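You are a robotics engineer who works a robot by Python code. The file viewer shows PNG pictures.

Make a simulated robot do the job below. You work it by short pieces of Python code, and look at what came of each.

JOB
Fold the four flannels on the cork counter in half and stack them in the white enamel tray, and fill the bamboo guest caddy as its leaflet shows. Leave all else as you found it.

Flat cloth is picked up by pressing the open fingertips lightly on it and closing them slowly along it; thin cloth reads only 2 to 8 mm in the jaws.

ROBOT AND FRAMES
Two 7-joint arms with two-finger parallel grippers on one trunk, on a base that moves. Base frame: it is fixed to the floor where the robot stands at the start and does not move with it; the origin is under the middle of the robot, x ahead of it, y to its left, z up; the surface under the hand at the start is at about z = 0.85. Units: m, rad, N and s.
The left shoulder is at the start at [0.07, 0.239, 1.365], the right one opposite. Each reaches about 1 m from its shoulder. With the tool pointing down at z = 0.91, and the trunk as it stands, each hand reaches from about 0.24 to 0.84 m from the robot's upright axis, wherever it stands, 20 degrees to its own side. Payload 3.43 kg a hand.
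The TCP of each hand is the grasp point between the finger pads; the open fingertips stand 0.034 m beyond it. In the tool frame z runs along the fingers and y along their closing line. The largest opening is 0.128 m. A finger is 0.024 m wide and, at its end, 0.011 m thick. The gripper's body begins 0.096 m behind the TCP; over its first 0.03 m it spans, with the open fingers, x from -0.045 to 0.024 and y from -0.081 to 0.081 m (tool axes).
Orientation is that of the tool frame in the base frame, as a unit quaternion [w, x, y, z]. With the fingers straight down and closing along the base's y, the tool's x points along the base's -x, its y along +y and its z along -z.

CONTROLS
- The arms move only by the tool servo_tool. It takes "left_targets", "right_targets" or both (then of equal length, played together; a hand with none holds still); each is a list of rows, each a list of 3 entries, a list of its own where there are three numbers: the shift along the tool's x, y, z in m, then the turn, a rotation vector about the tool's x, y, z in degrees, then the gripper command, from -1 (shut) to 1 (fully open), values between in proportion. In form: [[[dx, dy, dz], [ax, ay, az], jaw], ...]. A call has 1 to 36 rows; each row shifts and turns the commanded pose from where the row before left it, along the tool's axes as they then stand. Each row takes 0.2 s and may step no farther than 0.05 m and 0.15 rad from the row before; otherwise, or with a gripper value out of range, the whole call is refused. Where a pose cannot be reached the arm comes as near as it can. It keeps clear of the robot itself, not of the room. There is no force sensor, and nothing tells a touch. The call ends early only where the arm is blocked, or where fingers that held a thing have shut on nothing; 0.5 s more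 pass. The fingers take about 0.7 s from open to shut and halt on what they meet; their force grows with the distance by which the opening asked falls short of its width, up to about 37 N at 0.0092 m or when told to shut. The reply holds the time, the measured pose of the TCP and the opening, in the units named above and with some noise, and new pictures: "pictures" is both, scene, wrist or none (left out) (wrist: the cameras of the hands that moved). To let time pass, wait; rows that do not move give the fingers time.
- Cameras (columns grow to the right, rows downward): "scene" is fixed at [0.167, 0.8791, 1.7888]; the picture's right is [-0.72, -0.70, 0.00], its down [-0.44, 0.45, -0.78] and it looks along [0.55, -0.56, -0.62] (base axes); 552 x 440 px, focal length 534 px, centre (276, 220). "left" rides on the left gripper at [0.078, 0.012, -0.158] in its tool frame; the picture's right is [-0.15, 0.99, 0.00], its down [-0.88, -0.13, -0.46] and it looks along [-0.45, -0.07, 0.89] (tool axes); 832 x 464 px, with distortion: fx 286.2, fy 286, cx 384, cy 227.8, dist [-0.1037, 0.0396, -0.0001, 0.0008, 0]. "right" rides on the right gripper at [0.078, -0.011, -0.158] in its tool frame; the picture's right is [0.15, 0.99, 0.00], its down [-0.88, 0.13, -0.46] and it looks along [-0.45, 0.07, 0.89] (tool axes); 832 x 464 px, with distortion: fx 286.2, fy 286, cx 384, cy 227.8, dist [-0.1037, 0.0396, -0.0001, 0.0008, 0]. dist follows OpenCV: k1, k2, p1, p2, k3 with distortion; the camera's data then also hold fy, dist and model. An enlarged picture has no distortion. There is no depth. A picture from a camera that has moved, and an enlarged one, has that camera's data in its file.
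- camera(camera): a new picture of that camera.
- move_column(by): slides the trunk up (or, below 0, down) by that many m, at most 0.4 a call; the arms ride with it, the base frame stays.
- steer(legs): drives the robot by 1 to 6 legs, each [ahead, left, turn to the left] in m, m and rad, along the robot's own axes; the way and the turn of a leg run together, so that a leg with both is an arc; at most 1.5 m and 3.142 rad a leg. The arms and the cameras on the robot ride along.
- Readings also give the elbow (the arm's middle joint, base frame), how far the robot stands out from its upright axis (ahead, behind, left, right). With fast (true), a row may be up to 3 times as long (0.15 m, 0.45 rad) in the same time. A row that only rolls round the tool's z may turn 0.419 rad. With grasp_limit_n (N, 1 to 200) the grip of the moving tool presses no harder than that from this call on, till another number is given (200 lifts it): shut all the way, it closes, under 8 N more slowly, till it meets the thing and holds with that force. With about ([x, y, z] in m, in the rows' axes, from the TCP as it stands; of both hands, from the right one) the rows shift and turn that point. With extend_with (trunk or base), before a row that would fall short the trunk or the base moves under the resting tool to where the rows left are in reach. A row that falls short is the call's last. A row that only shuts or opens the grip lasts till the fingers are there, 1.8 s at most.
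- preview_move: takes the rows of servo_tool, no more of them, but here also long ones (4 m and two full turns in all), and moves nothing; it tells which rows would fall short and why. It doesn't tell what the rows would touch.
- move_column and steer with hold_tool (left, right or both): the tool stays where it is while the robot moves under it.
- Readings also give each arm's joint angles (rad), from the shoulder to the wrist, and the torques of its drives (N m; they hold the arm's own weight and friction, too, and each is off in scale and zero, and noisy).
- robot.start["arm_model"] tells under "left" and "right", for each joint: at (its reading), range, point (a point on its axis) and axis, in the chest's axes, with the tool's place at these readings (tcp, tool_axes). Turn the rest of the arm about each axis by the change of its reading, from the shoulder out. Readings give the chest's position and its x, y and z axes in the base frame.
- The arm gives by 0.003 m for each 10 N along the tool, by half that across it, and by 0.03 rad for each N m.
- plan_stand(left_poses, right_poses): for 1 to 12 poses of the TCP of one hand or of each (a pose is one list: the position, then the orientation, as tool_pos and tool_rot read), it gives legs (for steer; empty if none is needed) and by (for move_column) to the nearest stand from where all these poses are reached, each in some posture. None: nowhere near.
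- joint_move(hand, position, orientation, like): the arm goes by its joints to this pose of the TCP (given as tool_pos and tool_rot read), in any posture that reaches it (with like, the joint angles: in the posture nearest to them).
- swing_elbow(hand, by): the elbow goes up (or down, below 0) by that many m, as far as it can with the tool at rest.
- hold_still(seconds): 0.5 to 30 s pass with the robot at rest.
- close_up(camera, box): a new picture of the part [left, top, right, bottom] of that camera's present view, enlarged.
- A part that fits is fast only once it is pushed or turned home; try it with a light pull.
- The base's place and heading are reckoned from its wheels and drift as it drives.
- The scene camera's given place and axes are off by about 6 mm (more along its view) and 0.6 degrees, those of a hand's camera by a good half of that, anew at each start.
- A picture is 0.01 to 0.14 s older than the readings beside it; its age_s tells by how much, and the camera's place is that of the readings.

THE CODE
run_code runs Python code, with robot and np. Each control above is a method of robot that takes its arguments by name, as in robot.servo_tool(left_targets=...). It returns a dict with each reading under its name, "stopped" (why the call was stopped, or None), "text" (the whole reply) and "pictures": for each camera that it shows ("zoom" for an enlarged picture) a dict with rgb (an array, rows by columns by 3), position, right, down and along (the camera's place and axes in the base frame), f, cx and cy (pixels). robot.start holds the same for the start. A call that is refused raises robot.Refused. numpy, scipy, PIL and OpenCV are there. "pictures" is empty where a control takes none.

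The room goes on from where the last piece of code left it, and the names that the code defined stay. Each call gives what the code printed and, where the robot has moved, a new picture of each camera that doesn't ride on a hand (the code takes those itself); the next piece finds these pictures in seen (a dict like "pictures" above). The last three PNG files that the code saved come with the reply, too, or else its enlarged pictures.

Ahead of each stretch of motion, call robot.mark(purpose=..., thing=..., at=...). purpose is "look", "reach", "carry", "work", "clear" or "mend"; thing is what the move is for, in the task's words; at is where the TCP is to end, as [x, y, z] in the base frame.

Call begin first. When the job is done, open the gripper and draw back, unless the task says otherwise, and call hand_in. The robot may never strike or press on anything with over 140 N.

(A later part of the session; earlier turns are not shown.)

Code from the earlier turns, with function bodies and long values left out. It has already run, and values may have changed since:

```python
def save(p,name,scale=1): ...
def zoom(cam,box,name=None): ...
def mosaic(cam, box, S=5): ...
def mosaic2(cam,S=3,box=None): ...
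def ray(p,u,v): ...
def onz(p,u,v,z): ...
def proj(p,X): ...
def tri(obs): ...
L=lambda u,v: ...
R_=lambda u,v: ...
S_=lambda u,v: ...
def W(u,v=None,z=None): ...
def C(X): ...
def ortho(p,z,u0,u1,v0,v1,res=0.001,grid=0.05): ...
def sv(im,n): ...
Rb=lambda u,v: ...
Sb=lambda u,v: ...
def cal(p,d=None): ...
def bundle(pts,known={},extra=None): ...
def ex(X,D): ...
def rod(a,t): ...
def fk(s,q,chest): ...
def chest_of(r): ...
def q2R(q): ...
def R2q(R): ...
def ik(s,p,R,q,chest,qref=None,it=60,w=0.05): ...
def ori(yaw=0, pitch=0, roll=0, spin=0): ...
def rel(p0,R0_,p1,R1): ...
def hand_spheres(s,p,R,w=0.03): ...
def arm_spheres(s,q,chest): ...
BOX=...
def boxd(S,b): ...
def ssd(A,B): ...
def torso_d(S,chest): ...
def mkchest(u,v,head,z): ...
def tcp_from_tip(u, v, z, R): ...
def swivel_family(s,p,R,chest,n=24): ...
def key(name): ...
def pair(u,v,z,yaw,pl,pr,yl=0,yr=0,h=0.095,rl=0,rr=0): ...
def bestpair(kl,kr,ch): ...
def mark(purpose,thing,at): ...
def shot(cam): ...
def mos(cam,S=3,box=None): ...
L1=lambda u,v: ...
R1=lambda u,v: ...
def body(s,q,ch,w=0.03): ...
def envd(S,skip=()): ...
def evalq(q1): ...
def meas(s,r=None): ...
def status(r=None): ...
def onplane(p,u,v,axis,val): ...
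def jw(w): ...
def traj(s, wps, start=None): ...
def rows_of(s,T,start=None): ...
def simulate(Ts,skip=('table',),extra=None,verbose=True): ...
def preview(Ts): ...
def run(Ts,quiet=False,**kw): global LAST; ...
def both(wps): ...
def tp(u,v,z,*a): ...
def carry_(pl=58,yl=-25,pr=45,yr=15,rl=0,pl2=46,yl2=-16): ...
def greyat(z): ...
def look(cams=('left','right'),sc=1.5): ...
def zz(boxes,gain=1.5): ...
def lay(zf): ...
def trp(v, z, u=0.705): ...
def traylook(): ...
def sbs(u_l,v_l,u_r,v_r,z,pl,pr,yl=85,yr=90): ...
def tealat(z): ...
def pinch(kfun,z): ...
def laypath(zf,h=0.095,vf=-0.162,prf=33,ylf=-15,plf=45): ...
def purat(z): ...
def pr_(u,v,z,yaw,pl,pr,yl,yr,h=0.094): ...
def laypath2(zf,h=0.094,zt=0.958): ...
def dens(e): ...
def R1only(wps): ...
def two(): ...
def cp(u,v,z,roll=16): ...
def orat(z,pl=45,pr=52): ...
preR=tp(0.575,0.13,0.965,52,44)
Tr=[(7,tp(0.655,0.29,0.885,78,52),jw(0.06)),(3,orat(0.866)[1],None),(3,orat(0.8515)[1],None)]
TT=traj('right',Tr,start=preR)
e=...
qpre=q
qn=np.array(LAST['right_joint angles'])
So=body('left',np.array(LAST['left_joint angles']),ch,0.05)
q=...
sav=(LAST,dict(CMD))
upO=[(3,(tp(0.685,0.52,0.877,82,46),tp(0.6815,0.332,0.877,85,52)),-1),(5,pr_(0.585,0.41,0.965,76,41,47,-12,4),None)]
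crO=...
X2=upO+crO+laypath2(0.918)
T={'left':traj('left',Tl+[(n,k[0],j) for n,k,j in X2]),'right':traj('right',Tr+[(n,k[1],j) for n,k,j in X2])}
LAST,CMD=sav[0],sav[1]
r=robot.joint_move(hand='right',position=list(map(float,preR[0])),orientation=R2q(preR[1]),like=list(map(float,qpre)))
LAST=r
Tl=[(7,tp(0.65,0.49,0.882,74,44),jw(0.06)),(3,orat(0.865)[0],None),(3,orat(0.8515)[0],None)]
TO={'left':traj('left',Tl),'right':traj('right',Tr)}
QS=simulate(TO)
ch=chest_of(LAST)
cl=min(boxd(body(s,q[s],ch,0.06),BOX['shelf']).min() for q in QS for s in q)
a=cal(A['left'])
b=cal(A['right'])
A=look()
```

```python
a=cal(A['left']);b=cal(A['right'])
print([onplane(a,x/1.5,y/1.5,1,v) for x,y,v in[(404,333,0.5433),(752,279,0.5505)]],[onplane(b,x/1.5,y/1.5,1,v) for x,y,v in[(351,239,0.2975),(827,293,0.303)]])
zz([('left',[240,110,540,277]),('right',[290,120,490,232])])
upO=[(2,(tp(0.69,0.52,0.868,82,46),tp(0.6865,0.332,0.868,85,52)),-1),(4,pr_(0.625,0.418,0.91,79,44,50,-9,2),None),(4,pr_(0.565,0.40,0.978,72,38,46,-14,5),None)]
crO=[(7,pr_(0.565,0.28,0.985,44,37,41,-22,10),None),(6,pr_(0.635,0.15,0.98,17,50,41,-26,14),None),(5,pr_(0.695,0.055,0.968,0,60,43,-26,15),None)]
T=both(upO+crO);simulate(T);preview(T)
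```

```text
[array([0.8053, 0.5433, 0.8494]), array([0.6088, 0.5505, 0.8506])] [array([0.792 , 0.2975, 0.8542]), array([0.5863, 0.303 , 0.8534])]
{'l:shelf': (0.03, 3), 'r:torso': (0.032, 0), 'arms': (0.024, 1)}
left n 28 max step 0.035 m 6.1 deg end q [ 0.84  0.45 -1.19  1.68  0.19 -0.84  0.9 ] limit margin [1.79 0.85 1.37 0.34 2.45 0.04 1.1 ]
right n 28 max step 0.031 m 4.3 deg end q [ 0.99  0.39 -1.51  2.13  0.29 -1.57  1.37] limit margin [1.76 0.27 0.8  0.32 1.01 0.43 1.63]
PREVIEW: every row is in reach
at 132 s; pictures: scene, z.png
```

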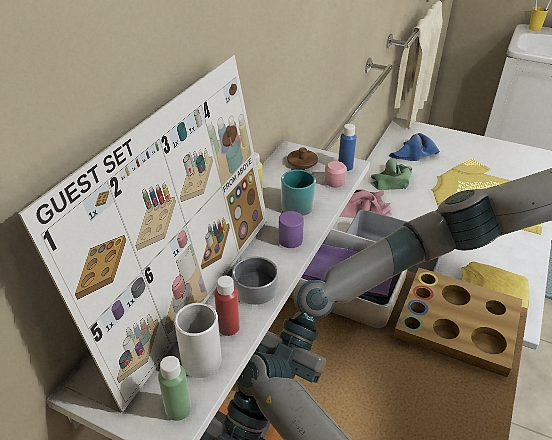

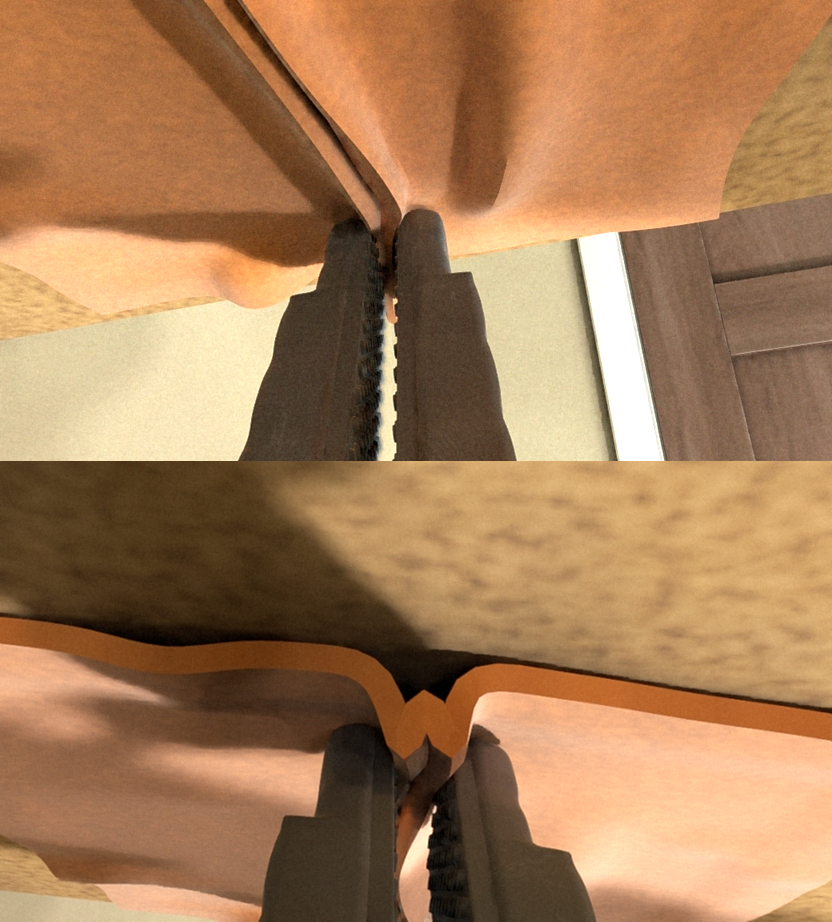

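```python
mark('carry','orange flannel',crO[-1][1][0][0]);run(T);A=look()
zz([('right',[290,20,490,200])],1.7)
```

```text
t 137.6 stopped None chest z 1.365
left [0.7623 0.069  0.9938] err mm [-0.3  1.1 -1.6] deg [-0.   0.3  0.3] w 0.0054 q [0.836, 0.449, -1.185, 1.693, 0.183, -0.86, 0.894] elb [0.39 0.44 1.11]
right [0.579  0.0493 1.0013] err mm [0.4 0.3 0.2] deg [0.1 0.  0. ] w 0.0076 q [0.967, 0.394, -1.478, 2.149, 0.278, -1.592, 1.346] elb [ 0.43 -0.33  1.14]
at 139 s; pictures: scene, l.png, r.png, z.png
```

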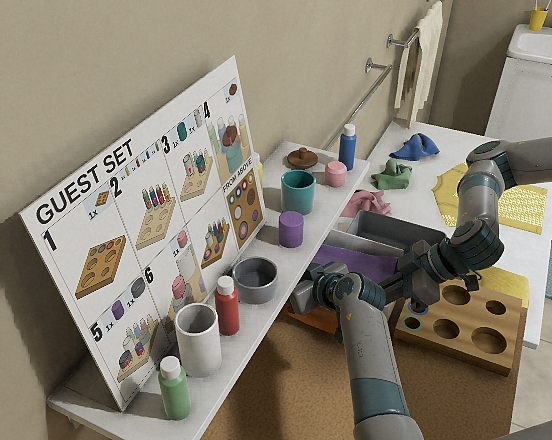

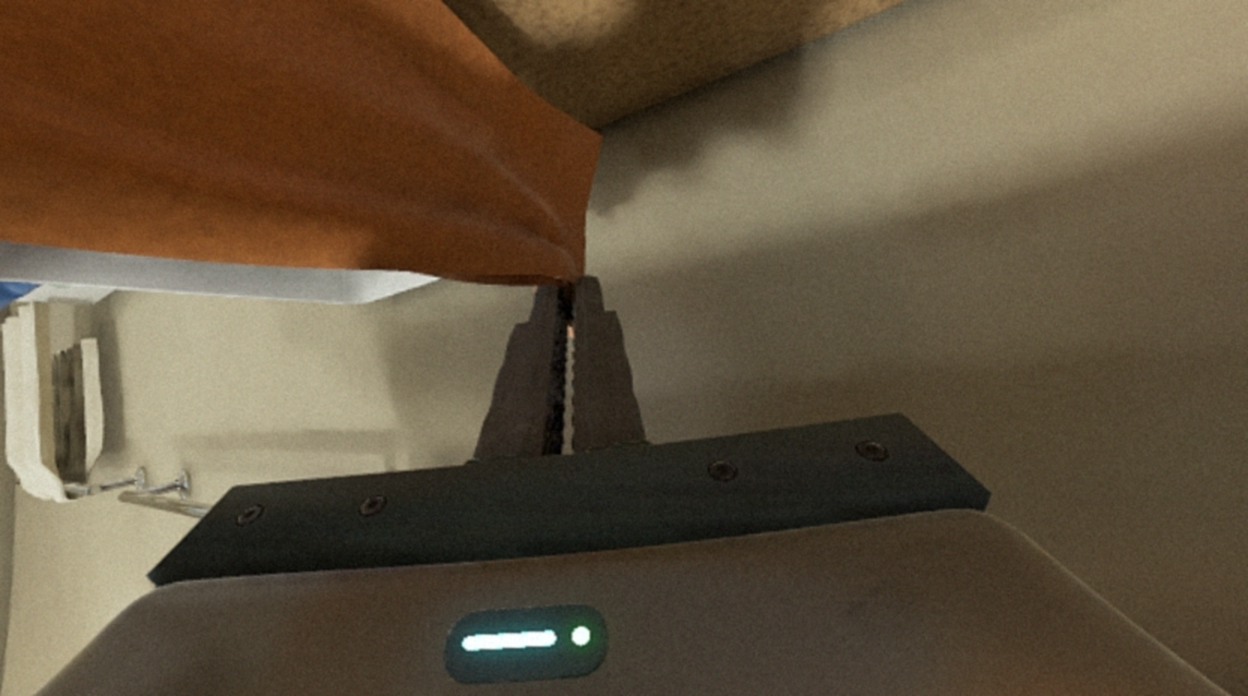

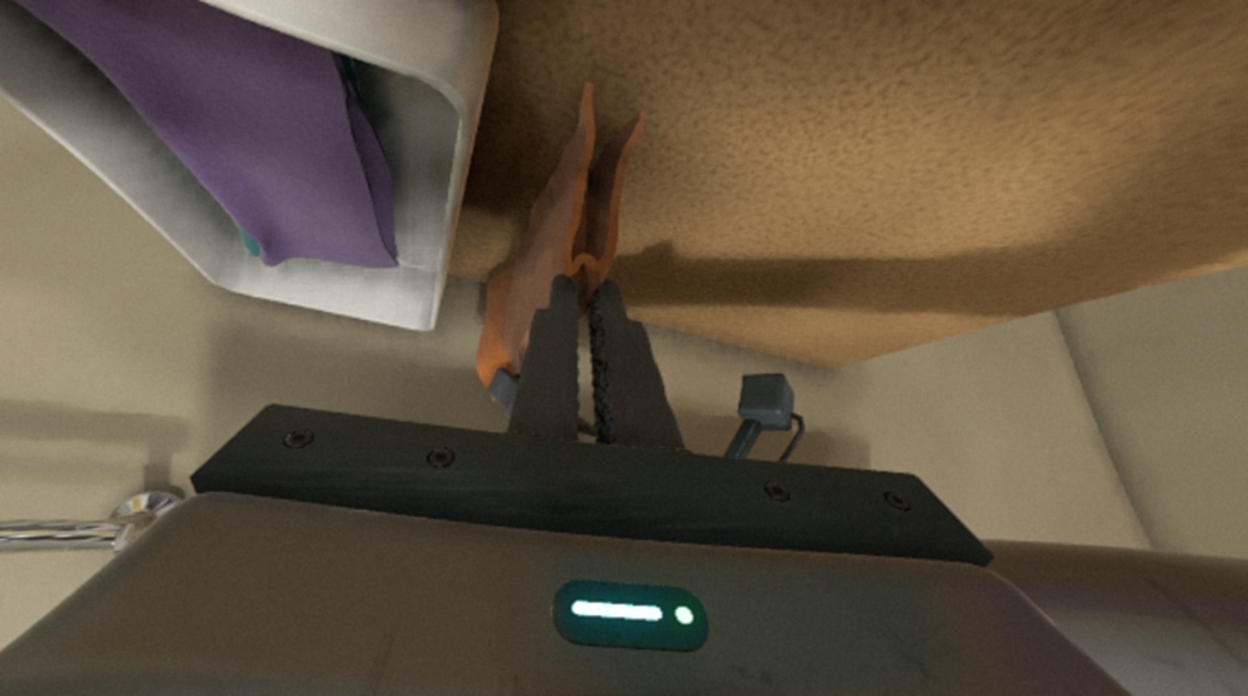

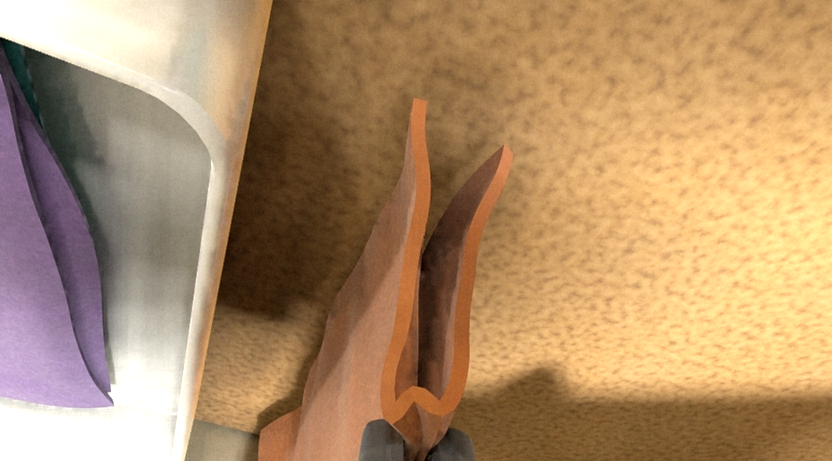

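```python
h=0.094
cr=[(3,(tp(0.70+h,-0.02,0.962,-26,60),tp(0.70-h,-0.02,0.962,15,45)),None),(4,(tp(0.702+h,-0.10,0.96,-26,59),tp(0.702-h,-0.10,0.96,14,45)),None),(3,(tp(0.705+h,-0.138,0.94,-23,55),tp(0.705-h,-0.138,0.94,11,45)),None),(4,(tp(0.708+h,-0.168,0.915,-17,51),tp(0.708-h,-0.168,0.915,7,45)),None)]
T=both(cr);simulate(T);preview(T)
mark('carry','orange flannel',cr[-1][1][0][0]);run(T);za,zb=traylook();A=look(('right',))
```

```text
{'l:shelf': (0.032, 9), 'l:trayL': (0.04, 2), 'l:trayR': (0.021, 13), 'l:trayF': (0.047, 13), 'l:torso': (0.016, 13), 'r:trayL': (0.04, 2), 'r:trayR': (0.017, 13), 'r:trayN': (0.027, 13), 'arms': (0.03, 13)}
left n 14 max step 0.031 m 2.4 deg end q [ 0.89 -0.17 -1.21  1.05  0.05 -1.    1.  ] limit margin [1.99 0.23 1.34 0.85 2.69 1.01 2.  ]
right n 14 max step 0.031 m 1.3 deg end q [ 0.85  0.88 -1.47  2.19  0.16 -1.23  1.38] limit margin [2.   0.83 1.08 0.25 2.6  0.44 1.62]
PREVIEW: every row is in reach
t 142.8 stopped None chest z 1.3652
left [ 0.7772 -0.1586  0.9443] err mm [ 0.5  1.7 -1.4] deg [0.1 0.  0.1] w 0.0054 q [0.89, -0.166, -1.21, 1.063, 0.047, -1.011, 0.997] elb [0.42 0.18 1.11]
right [ 0.59   -0.1713  0.9476] err mm [-0.2 -0.3  0.1] deg [ 0.1 -0.1 -0.1] w 0.0076 q [0.852, 0.888, -1.478, 2.201, 0.148, -1.237, 1.391] elb [ 0.32 -0.51  1.17]
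at 143 s; pictures: scene, a.png, b.png, r.png
```

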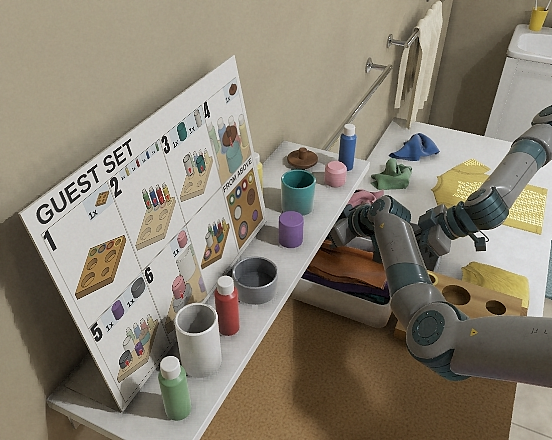

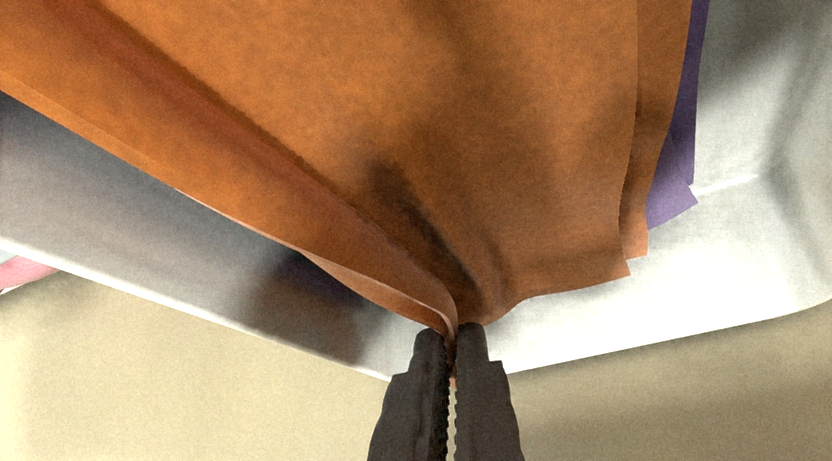

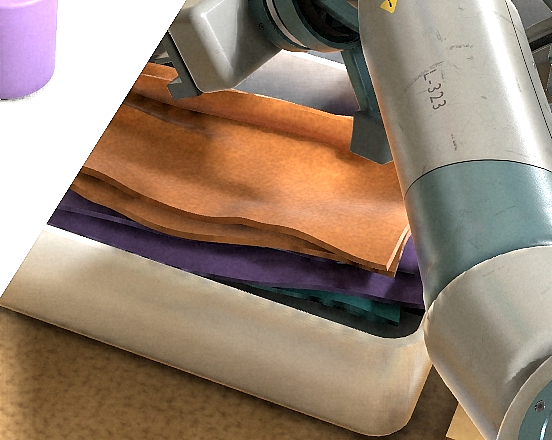

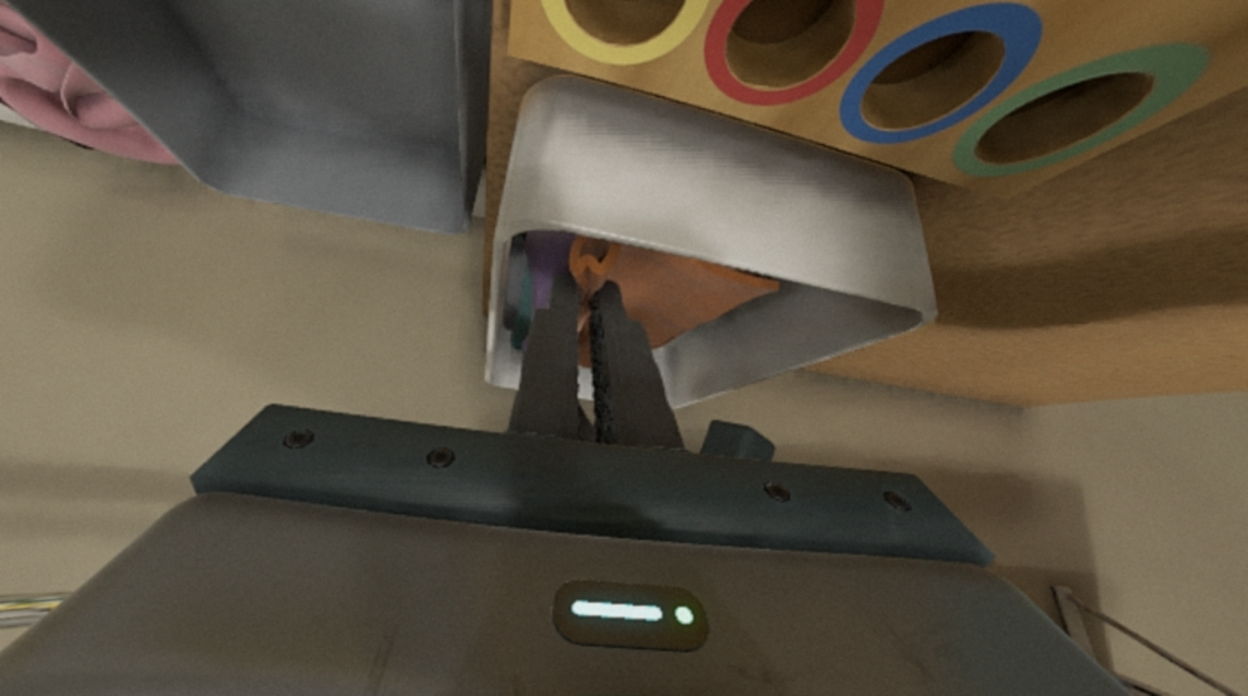

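```python
out1=[(1,None,jw(0.024)),(4,(tp(0.78,-0.165,0.952,-23,58),tp(0.595,-0.168,0.958,9,44)),None),(4,(tp(0.71,-0.08,0.978,-20,53),tp(0.535,-0.13,0.99,14,36)),None)]
T=both(out1);simulate(T)
mark('clear','orange flannel',out1[-1][1][0][0]);run(T);A=look(('left','right'));za,zb=traylook()
```

```text
{'l:shelf': (0.035, 0), 'l:trayR': (0.009, 0), 'l:trayF': (0.043, 0), 'l:torso': (0.016, 0), 'r:trayR': (0.005, 0), 'r:trayN': (0.027, 0), 'arms': (0.021, 4)}
left n 9 max step 0.038 m 3.2 deg end q [ 0.81  0.14 -1.21  1.73  0.07 -1.31  0.98] limit margin [1.96 0.24 1.33 0.78 2.79 0.7  2.01]
right n 9 max step 0.025 m 3.2 deg end q [ 1.    0.87 -1.46  2.46  0.48 -1.48  1.32] limit margin [1.96 1.27 1.09 0.05 2.38 0.52 1.62]
t 145.4 stopped None chest z 1.3648
left [ 0.685  -0.0695  1.0064] err mm [ 0.5  1.3 -1.6] deg [ 0.   0.2 -0.3] w 0.0245 q [0.822, 0.141, -1.223, 1.738, 0.077, -1.316, 0.995] elb [0.41 0.31 1.08]
right [ 0.5153 -0.1357  1.0245] err mm [-0.3 -0.9 -0.1] deg [-0.1  0.  -0.1] w 0.0238 q [1.004, 0.881, -1.463, 2.477, 0.476, -1.484, 1.323] elb [ 0.34 -0.5   1.21]
at 145 s; pictures: scene, r.png, a.png, b.png
```

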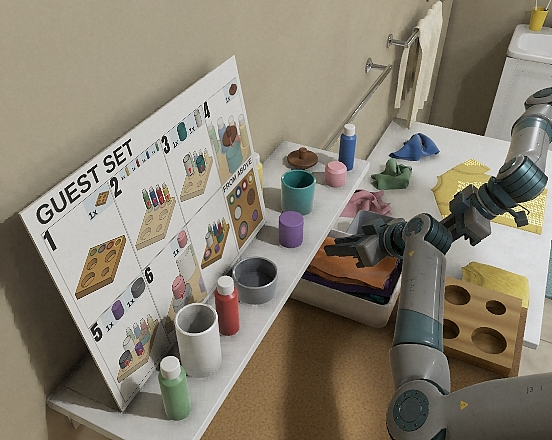

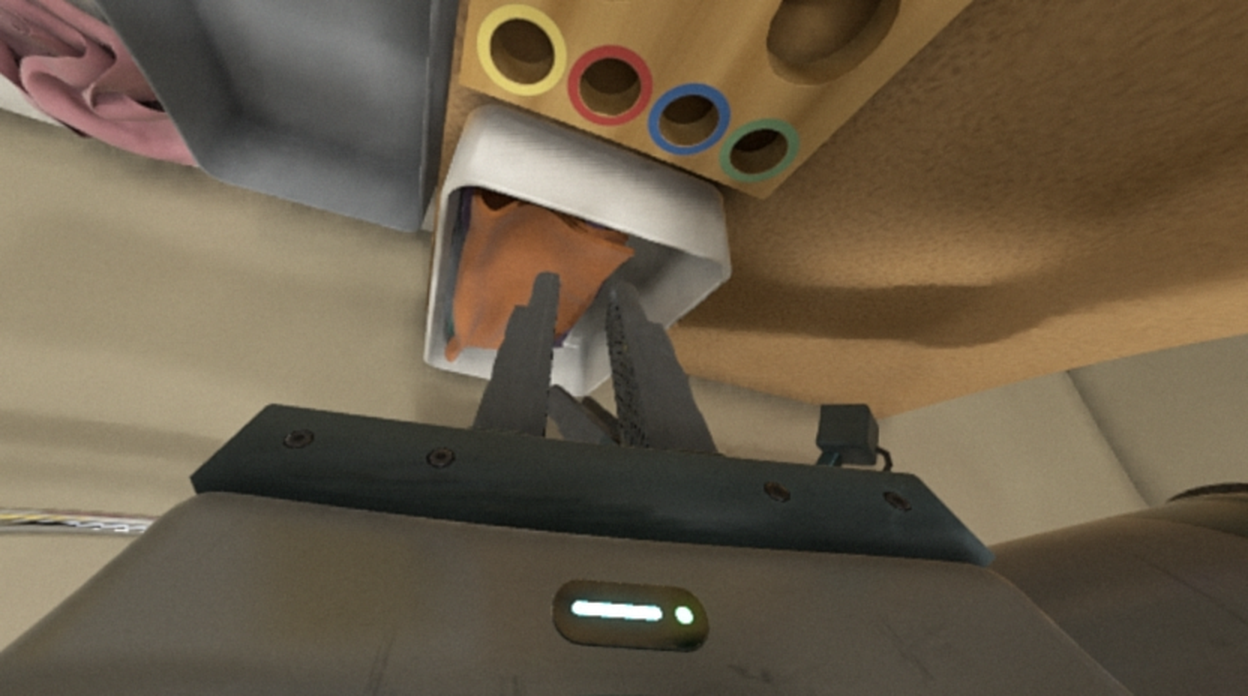

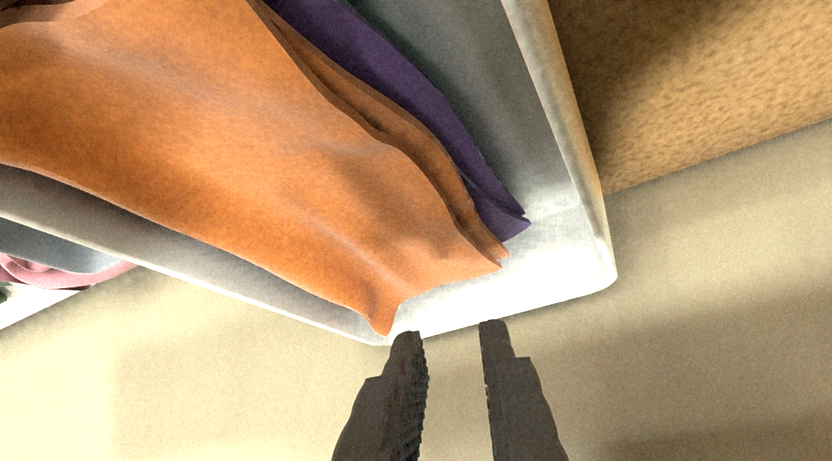

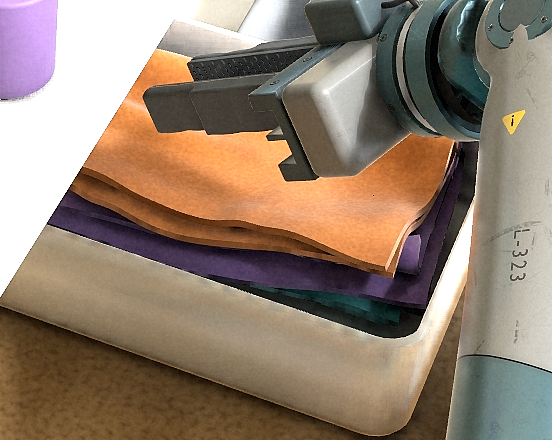

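```python
z1=zoom('scene',[340,255,405,307]);z1['cam']='scene';sv(np.clip(z1['rgb']*2.2,0,255).astype('uint8'),'b.png')
z2=zoom('right',[290,110,450,199]);z2['cam']='right';sv(np.clip(z2['rgb']*2.0,0,255).astype('uint8'),'a.png')
z3=zoom('left',[130,0,400,150]);z3['cam']='left';sv(np.clip(z3['rgb']*2.0,0,255).astype('uint8'),'c.png')
```

```text
at 145 s; pictures: b.png, a.png, c.png
```

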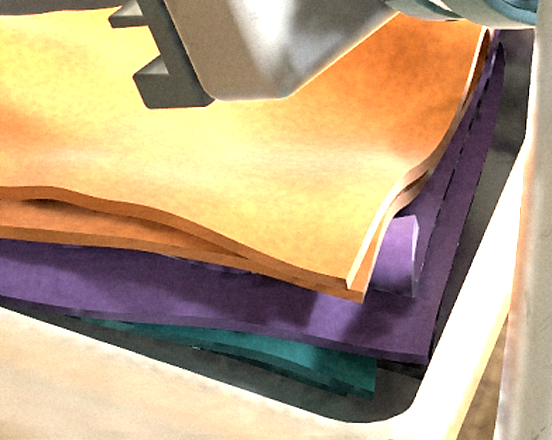

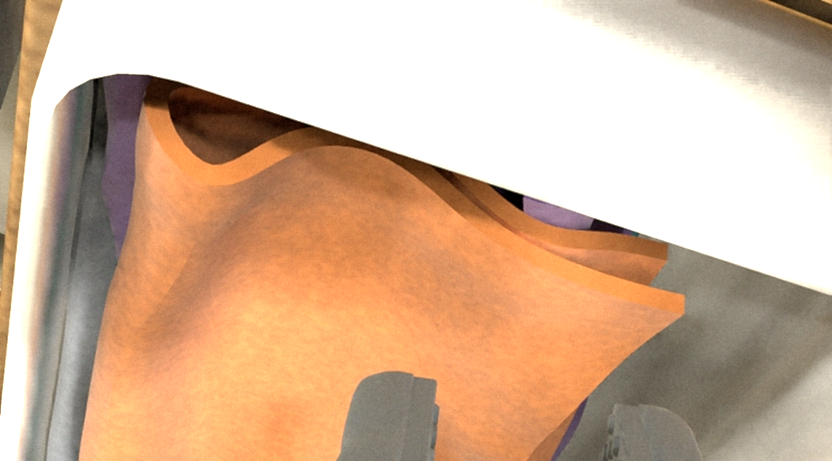

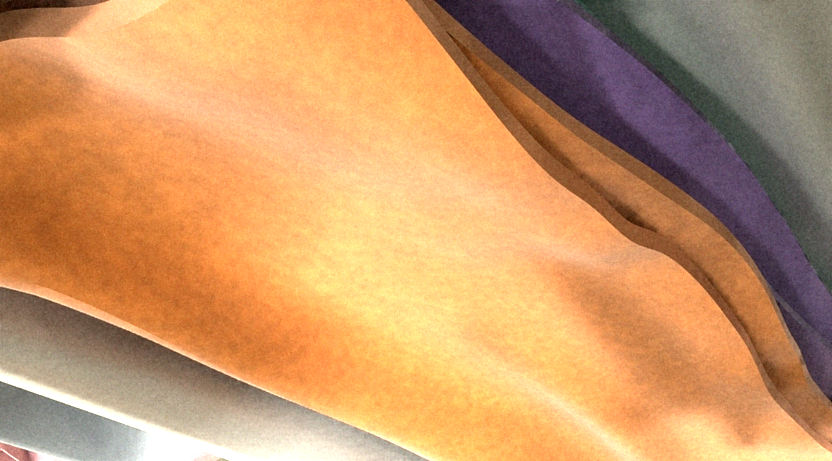

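```python
c1,c2,c3=cal(z1),cal(z2),cal(z3)
for n,o in {'or top corner':[(c1,348,283),(c2,684,312)],'or bot corner':[(c1,365,292),(c2,667,256)]}.items():
    x,e=tri(o);print(n,C(x),e)
print('pur bot corner',C(onz(c1,430,356,0.882)),'roll base',C(onz(c1,416,295,0.886)),'flap end',C(onz(c1,416,220,0.902)))
# free edges of the orange: scene (zb) against left camera (za)
eS=np.array([(82,168),(120,178),(160,203),(200,218),(240,218),(290,228),(330,250),(386,267)],float)
eL=np.array([(250,0),(290,55),(330,100),(365,130),(395,147),(425,172),(455,222),(480,252),(500,266)],float)
for a_ in eS:
    best=min(((tri([(zb,*a_),(za,*b_)])) for b_ in dens(eL)),key=lambda t:t[1][0]);print('top',a_,C(best[0]),best[1])
eS=np.array([(72,180),(110,196),(150,218),(200,236),(260,243),(320,252),(395,272)],float)
eL=np.array([(262,0),(320,62),(370,92),(415,122),(445,160),(475,212),(508,255)],float)
for a_ in eS:
    best=min(((tri([(zb,*a_),(za,*b_)])) for b_ in dens(eL)),key=lambda t:t[1][0]);print('bot',a_,C(best[0]),best[1])
eL=np.array([(345,0),(410,62),(455,110),(490,165),(524,212)],float)
for b_ in eL: print('pur bottom edge',C(onz(za,*b_,0.877)))
```

```text
or top corner [ 0.5836 -0.0775  0.9117] [0.0001, 0.0001]
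or bot corner [ 0.5795 -0.0844  0.9028] [0.0006, 0.0006]
pur bot corner [ 0.5606 -0.09    0.882 ] roll base [ 0.5699 -0.1065  0.886 ] flap end [ 0.5755 -0.1181  0.902 ]
top [ 82. 168.] [ 0.7624 -0.084   0.9056] [0.0, 0.0]
top [120. 178.] [ 0.7376 -0.0793  0.9122] [0.0001, 0.0001]
top [160. 203.] [ 0.7137 -0.0811  0.9013] [0.0001, 0.0001]
top [200. 218.] [ 0.6898 -0.0808  0.9004] [0.0, 0.0]
top [240. 218.] [ 0.663  -0.0659  0.9253] [0.0, 0.0]
top [290. 228.] [ 0.6372 -0.0741  0.9217] [0.0, 0.0]
top [330. 250.] [ 0.6159 -0.0826  0.9066] [0.0, 0.0]
top [386. 267.] [ 0.5817 -0.0562  0.9396] [0.0044, 0.0044]
bot [ 72. 180.] [ 0.7623 -0.0693  0.9089] [0.0, 0.0]
bot [110. 196.] [ 0.7398 -0.0709  0.9046] [0.0001, 0.0001]
bot [150. 218.] [ 0.7153 -0.0707  0.8982] [0.0001, 0.0001]
bot [200. 236.] [ 0.685  -0.0686  0.8994] [0.0001, 0.0001]
bot [260. 243.] [ 0.65   -0.0642  0.9136] [0.0, 0.0]
bot [320. 252.] [ 0.6196 -0.0761  0.9093] [0.0, 0.0]
bot [395. 272.] [ 0.5758 -0.047   0.9494] [0.006, 0.006]
pur bottom edge [ 0.6371 -0.0721  0.877 ]
pur bottom edge [ 0.6688 -0.0655  0.877 ]
pur bottom edge [ 0.7002 -0.0608  0.877 ]
pur bottom edge [ 0.7443 -0.061   0.877 ]
pur bottom edge [ 0.7997 -0.059   0.877 ]
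at 145 s; pictures: none, as the robot has not moved
```

```python
def L1only(wps): return {'left':traj('left',wps)}
def oe(u,v,z,roll=33,pitch=14): return tp(u,v,z,0,pitch,roll)
T=L1only([(6,tp(0.635,-0.06,0.965,-8,30,22),jw(0.045)),(4,oe(0.612,-0.073,0.932),None),(3,oe(0.612,-0.093,0.899),None)]);simulate(T);preview(T)
p,R=T['left'][-1][:2];print([C(p+R@[x,y,0.034]) for x in(-.012,.012) for y in(-.0225,.0225,.0335)])
```

```text
{'l:trayL': (0.007, 11), 'l:trayN': (0.03, 12), 'l:torso': (0.049, 12), 'arms': (0.038, 0)}
left n 13 max step 0.016 m 7.1 deg end q [ 0.63  0.14 -0.92  1.67  0.69 -1.3   1.08] limit margin [1.78 0.54 1.36 0.66 2.13 0.55 1.87]
PREVIEW: every row is in reach
[array([ 0.6236, -0.1103,  0.9161]), array([ 0.6236, -0.0725,  0.8916]), array([ 0.6236, -0.0633,  0.8856]), array([ 0.6004, -0.1135,  0.9113]), array([ 0.6004, -0.0757,  0.8867]), array([ 0.6004, -0.0665,  0.8808])]
at 145 s; pictures: scene
```

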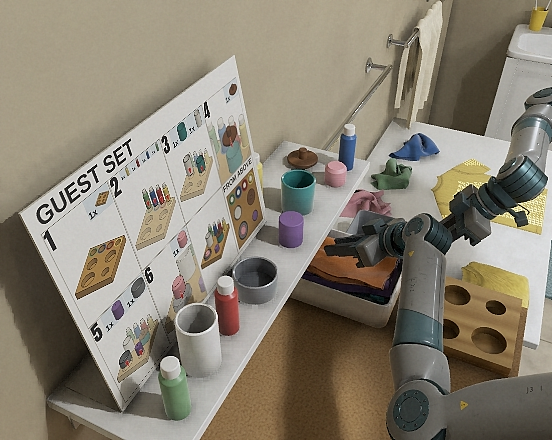

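```python
mark('mend','orange flannel',T['left'][-1][0]);run(T)
def two2():
    z2=zoom('right',[290,110,490,222]);z2['cam']='right';sv(np.clip(z2['rgb']*2.0,0,255).astype('uint8'),'a.png')
    z3=zoom('left',[230,90,560,274]);z3['cam']='left';sv(np.clip(z3['rgb']*2.0,0,255).astype('uint8'),'c.png');return cal(z2),cal(z3)
c2,c3=two2()
```

```text
t 148.5 stopped None chest z 1.3656
left [ 0.604  -0.0726  0.9277] err mm [ 0.2  2.4 -1.4] deg [ 0.3  0.2 -0.2] w 0.0454 q [0.623, 0.136, -0.909, 1.672, 0.681, -1.318, 1.08] elb [0.36 0.32 1.03]
right [ 0.5153 -0.1355  1.0246] err mm [-0.3 -0.7  0. ] deg [-0.1  0.  -0.1] w 0.0238 q [1.004, 0.88, -1.463, 2.475, 0.475, -1.482, 1.321] elb [ 0.34 -0.5   1.21]
at 148 s; pictures: scene, a.png, c.png
```

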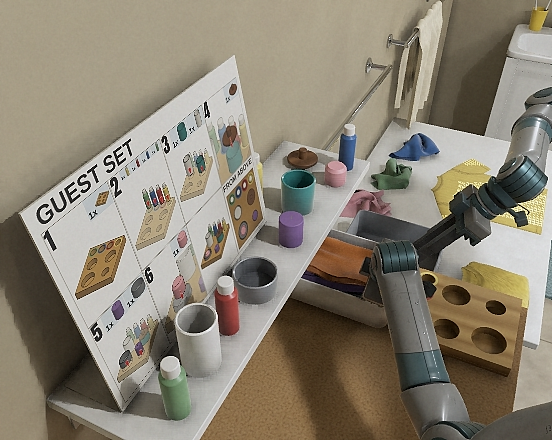

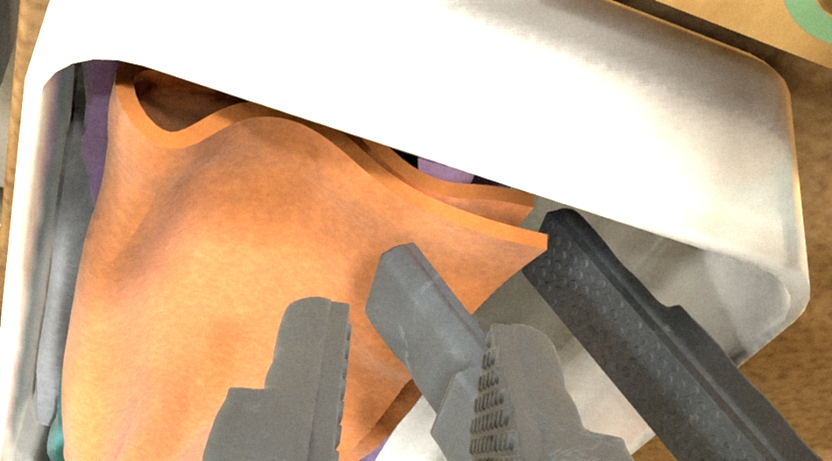

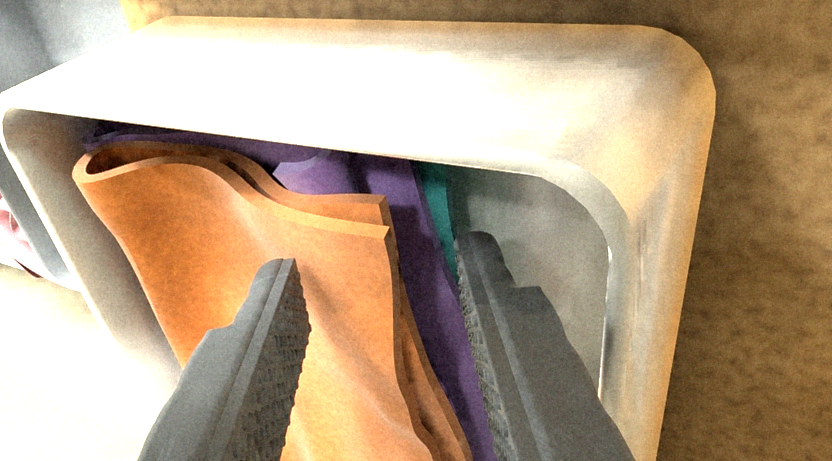

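```python
run(L1only([(4,None,jw(0.018)),(1,None,-1)]),quiet=True);print(LAST['left_width'])
c2,c3=two2()
```

```text
0.0043
at 150 s; pictures: scene, a.png, c.png
```

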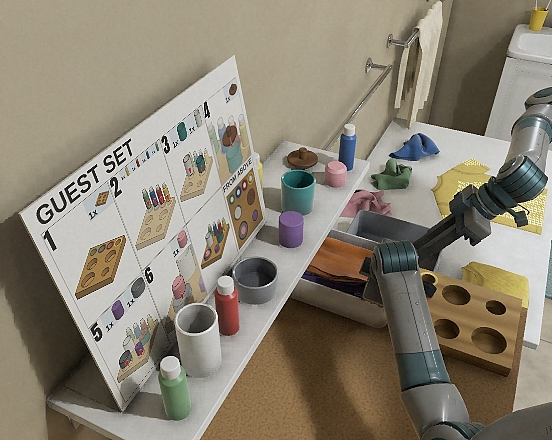

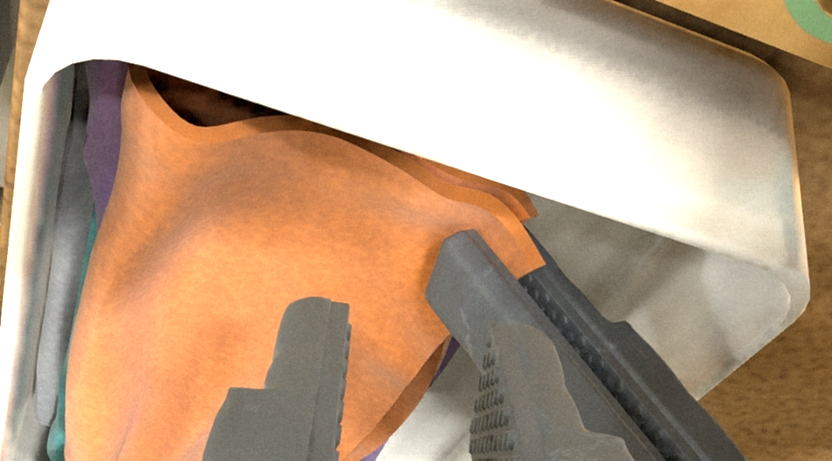

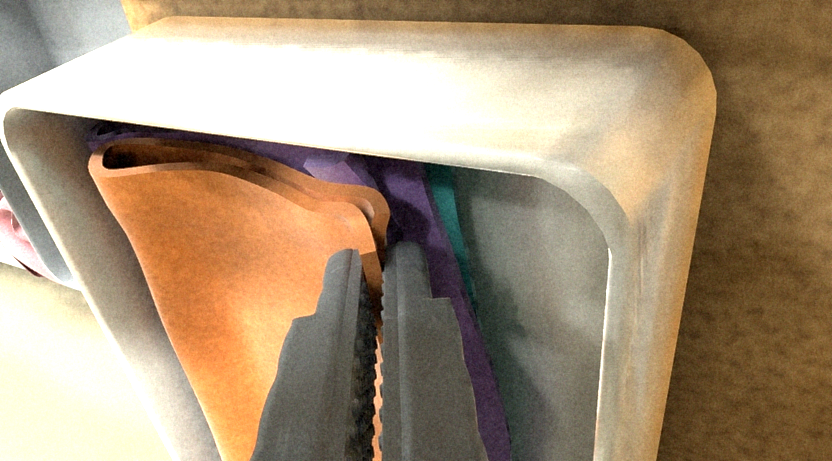

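```python
T=L1only([(3,oe(0.613,-0.098,0.93,33,17),None),(4,oe(0.616,-0.118,0.965,33,22),None),(1,None,None)]);simulate(T)
mark('mend','orange flannel',T['left'][-1][0]);run(T)
z3=zoom('left',[230,20,620,238]);z3['cam']='left';sv(np.clip(z3['rgb']*2.0,0,255).astype('uint8'),'c.png')
z1=zoom('scene',[290,225,400,313]);z1['cam']='scene';sv(np.clip(z1['rgb']*2.2,0,255).astype('uint8'),'b.png')
```

```text
{'l:trayL': (0.034, 0), 'l:trayN': (0.035, 0), 'l:torso': (0.039, 7), 'arms': (0.034, 6)}
left n 8 max step 0.013 m 1.6 deg end q [ 0.66  0.08 -0.92  1.79  0.52 -1.41  1.23] limit margin [1.78 0.48 1.64 0.72 2.19 0.6  1.77]
t 152.4 stopped None chest z 1.3651
left [ 0.6038 -0.0989  0.9942] err mm [ 0.5  2.  -1. ] deg [ 0.   0.3 -0.1] w 0.0043 q [0.661, 0.08, -0.93, 1.801, 0.522, -1.414, 1.236] elb [0.37 0.29 1.04]
right [ 0.5154 -0.1355  1.0245] err mm [-0.2 -0.7 -0.1] deg [-0.  -0.  -0.1] w 0.0238 q [1.004, 0.88, -1.463, 2.477, 0.476, -1.484, 1.321] elb [ 0.34 -0.5   1.21]
at 152 s; pictures: scene, c.png, b.png
```

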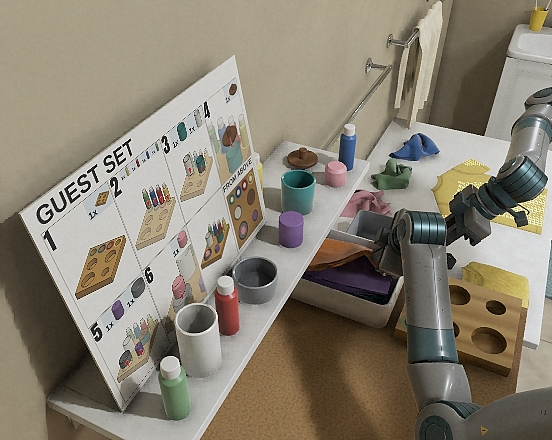

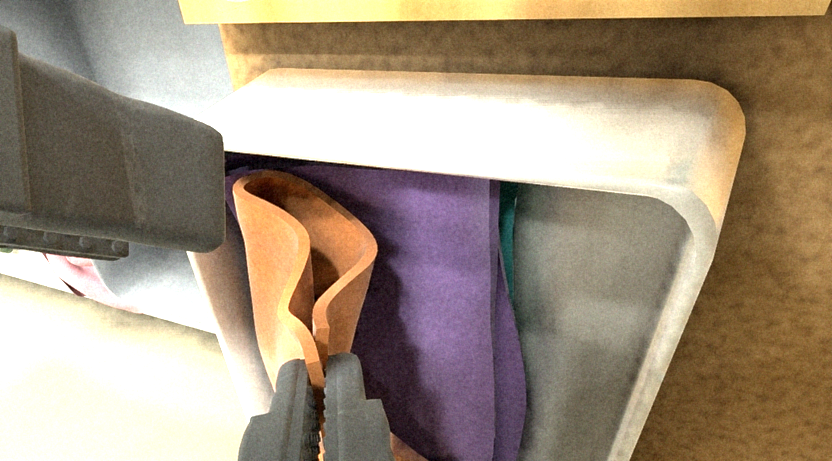

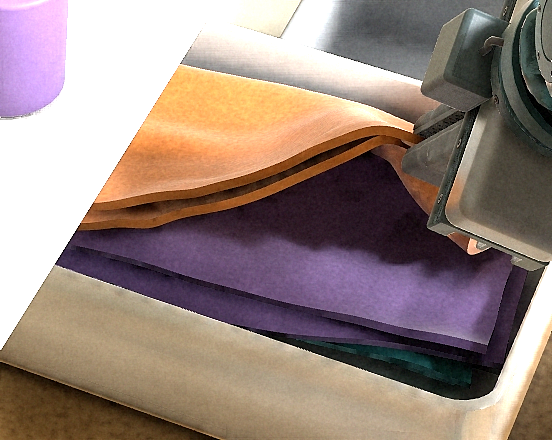

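```python
T=L1only([(3,oe(0.613,-0.097,0.935,33,17),None),(4,oe(0.612,-0.091,0.898,31,14),None),(1,None,jw(0.018))]);simulate(T)
mark('mend','orange flannel',T['left'][-1][0]);run(T,quiet=True)
T=L1only([(3,oe(0.608,-0.068,0.93,31,14),None),(5,tp(0.585,0.02,1.0,-5,20,15),jw(0.04))]);simulate(T)
mark('clear','orange flannel',T['left'][-1][0]);run(T)
z3=zoom('left',[130,60,520,278]);z3['cam']='left';sv(np.clip(z3['rgb']*2.0,0,255).astype('uint8'),'c.png')
z2=zoom('right',[260,110,490,238]);z2['cam']='right';sv(np.clip(z2['rgb']*2.0,0,255).astype('uint8'),'a.png')
```

```text
{'l:trayL': (0.022, 7), 'l:trayN': (0.032, 7), 'l:torso': (0.042, 0), 'arms': (0.042, 0)}
left n 8 max step 0.016 m 2.2 deg end q [ 0.64  0.13 -0.93  1.66  0.67 -1.34  1.09] limit margin [1.79 0.49 1.64 0.72 2.19 0.61 1.78]
{'l:trayL': (0.013, 3), 'l:trayN': (0.033, 0), 'l:torso': (0.049, 0)}
left n 8 max step 0.029 m 5.1 deg end q [ 0.79  0.27 -0.94  2.03  0.7  -1.77  1.18] limit margin [1.79 0.54 1.63 0.48 2.15 0.24 1.82]
t 161.1 stopped None chest z 1.3649
left [0.5751 0.0314 1.0339] err mm [ 1.   2.1 -0.9] deg [-0.2  0.1 -0.1] w 0.0396 q [0.791, 0.276, -0.942, 2.042, 0.703, -1.773, 1.19] elb [0.4  0.38 1.08]
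right [ 0.5154 -0.1354  1.0245] err mm [-0.2 -0.6 -0.1] deg [-0.1  0.  -0.1] w 0.0238 q [1.004, 0.881, -1.461, 2.477, 0.476, -1.482, 1.321] elb [ 0.34 -0.5   1.21]
at 161 s; pictures: scene, c.png, a.png
```

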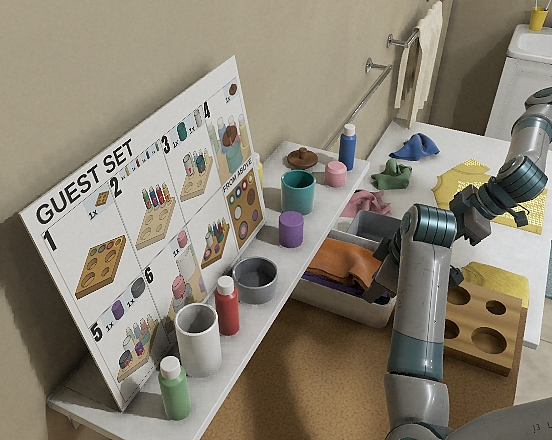

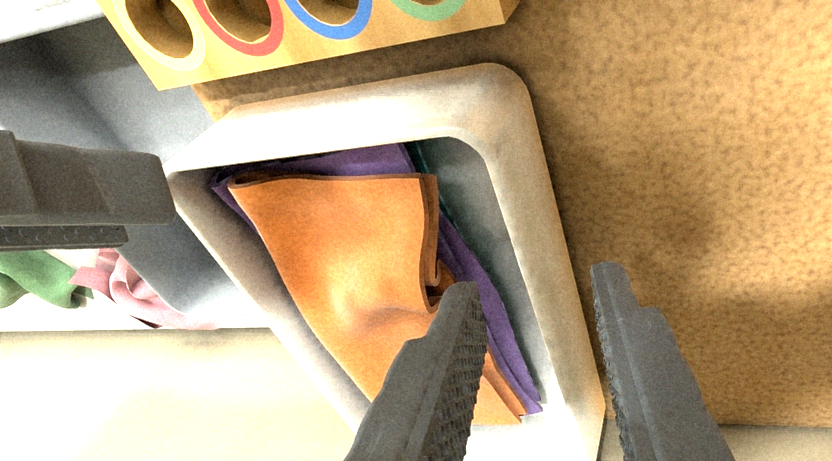

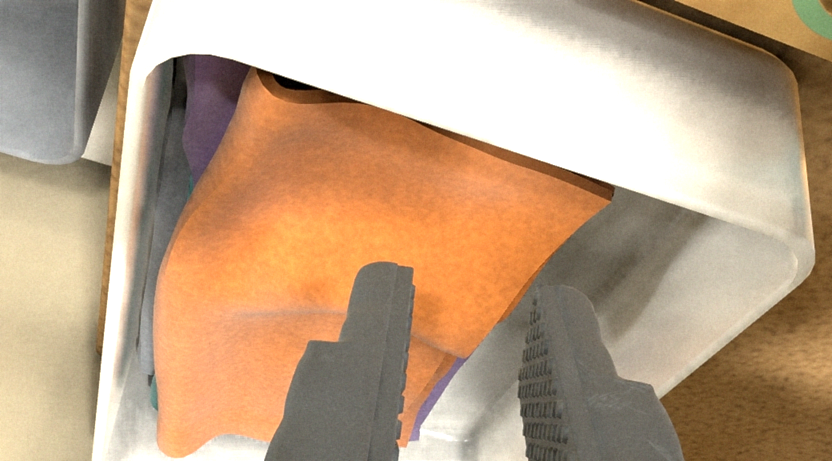

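```python
c2,c3=cal(z2),cal(z3)
z1=zoom('scene',[295,230,400,314]);z1['cam']='scene';sv(np.clip(z1['rgb']*2.0,0,255).astype('uint8'),'b.png');c1=cal(z1)
for n,o in {'top corner':[(c3,420,178),(c2,612,199)],'fold':[(c3,229,187),(c2,255,78)],'far top':[(c3,520,421),(c2,405,447)]}.items():
    x,e=tri(o);print(n,C(x),e)
sv(np.clip(np.hstack([ortho(p,0.90,0.54,0.88,-0.23,0.0,res=0.0005,grid=0.02) for p in (c2,c1,c3)])*1.5,0,255).astype('uint8'),'a.png')
```

```text
top corner [ 0.5846 -0.0685  0.9003] [0.0008, 0.0008]
fold [ 0.5732 -0.182   0.9099] [0.0006, 0.0006]
far top [ 0.7985 -0.0691  0.8983] [0.0037, 0.0037]
at 161 s; pictures: b.png, a.png
```

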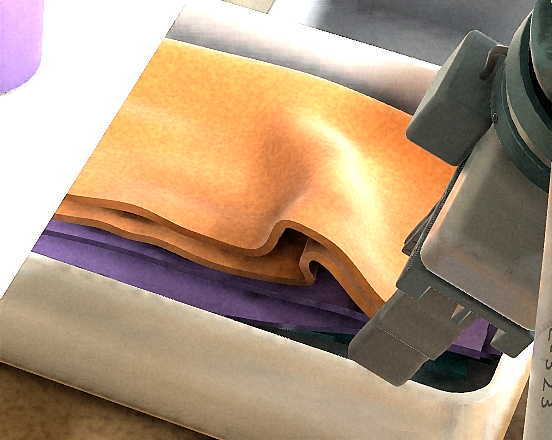

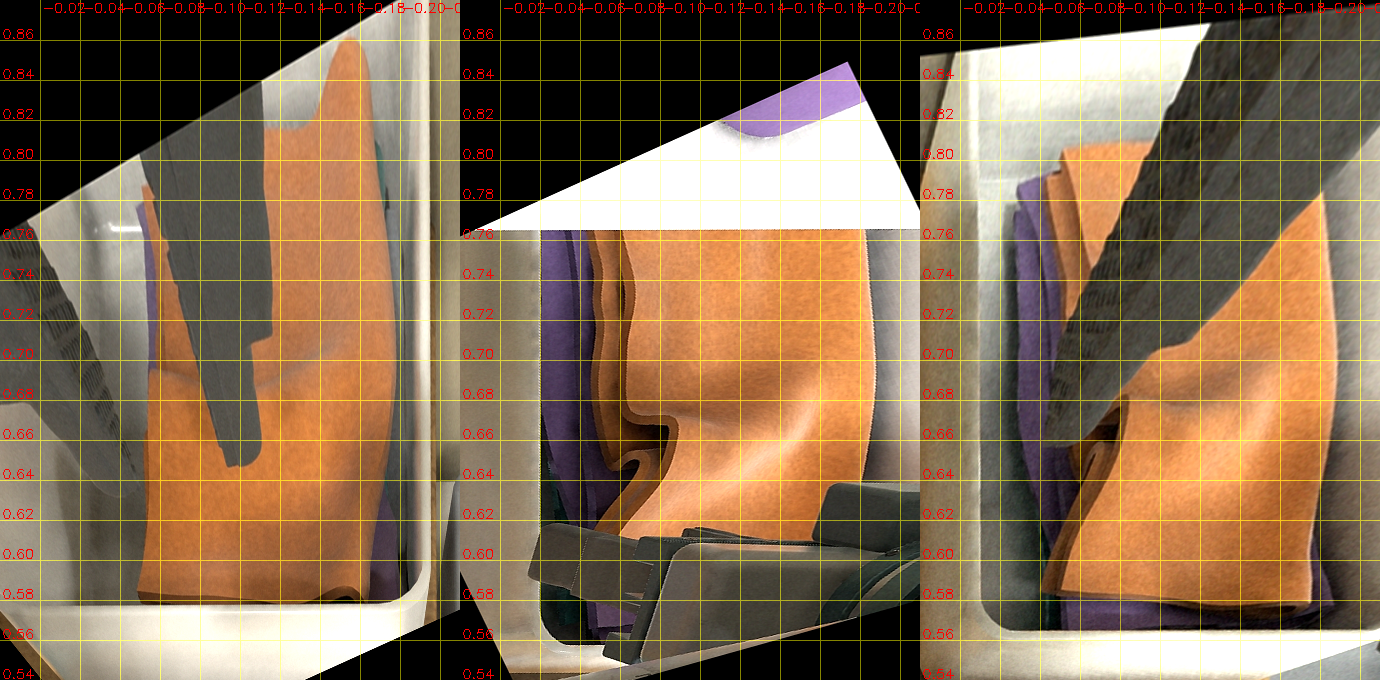

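```python
def sync(s,rot=False):
    p,R=meas(s);CMD[s]=(p,R if rot else CMD[s][1])
sync('left')
T=L1only([(6,oe(0.603,-0.062,0.932,33,10),jw(0.048)),(3,oe(0.604,-0.086,0.8935,33,10),None)]);simulate(T)
mark('mend','orange flannel',T['left'][-1][0]);run(T);c2,c3=two2()
```

```text
{'l:trayL': (-0.003, 7), 'l:trayN': (0.025, 8)}
left n 9 max step 0.023 m 4.9 deg end q [ 0.63  0.14 -0.89  1.64  0.76 -1.33  1.03] limit margin [1.78 0.54 1.63 0.49 2.05 0.26 1.82]
t 163.3 stopped None chest z 1.3649
left [ 0.5976 -0.0678  0.9235] err mm [-0.5 -0.1  0.2] deg [ 0.1 -0.1 -0.2] w 0.0482 q [0.621, 0.138, -0.888, 1.653, 0.752, -1.344, 1.031] elb [0.35 0.32 1.03]
right [ 0.5153 -0.1356  1.0246] err mm [-0.3 -0.8  0. ] deg [-0.  -0.  -0.1] w 0.0238 q [1.004, 0.88, -1.461, 2.477, 0.476, -1.484, 1.321] elb [ 0.34 -0.5   1.21]
at 163 s; pictures: scene, a.png, c.png
```

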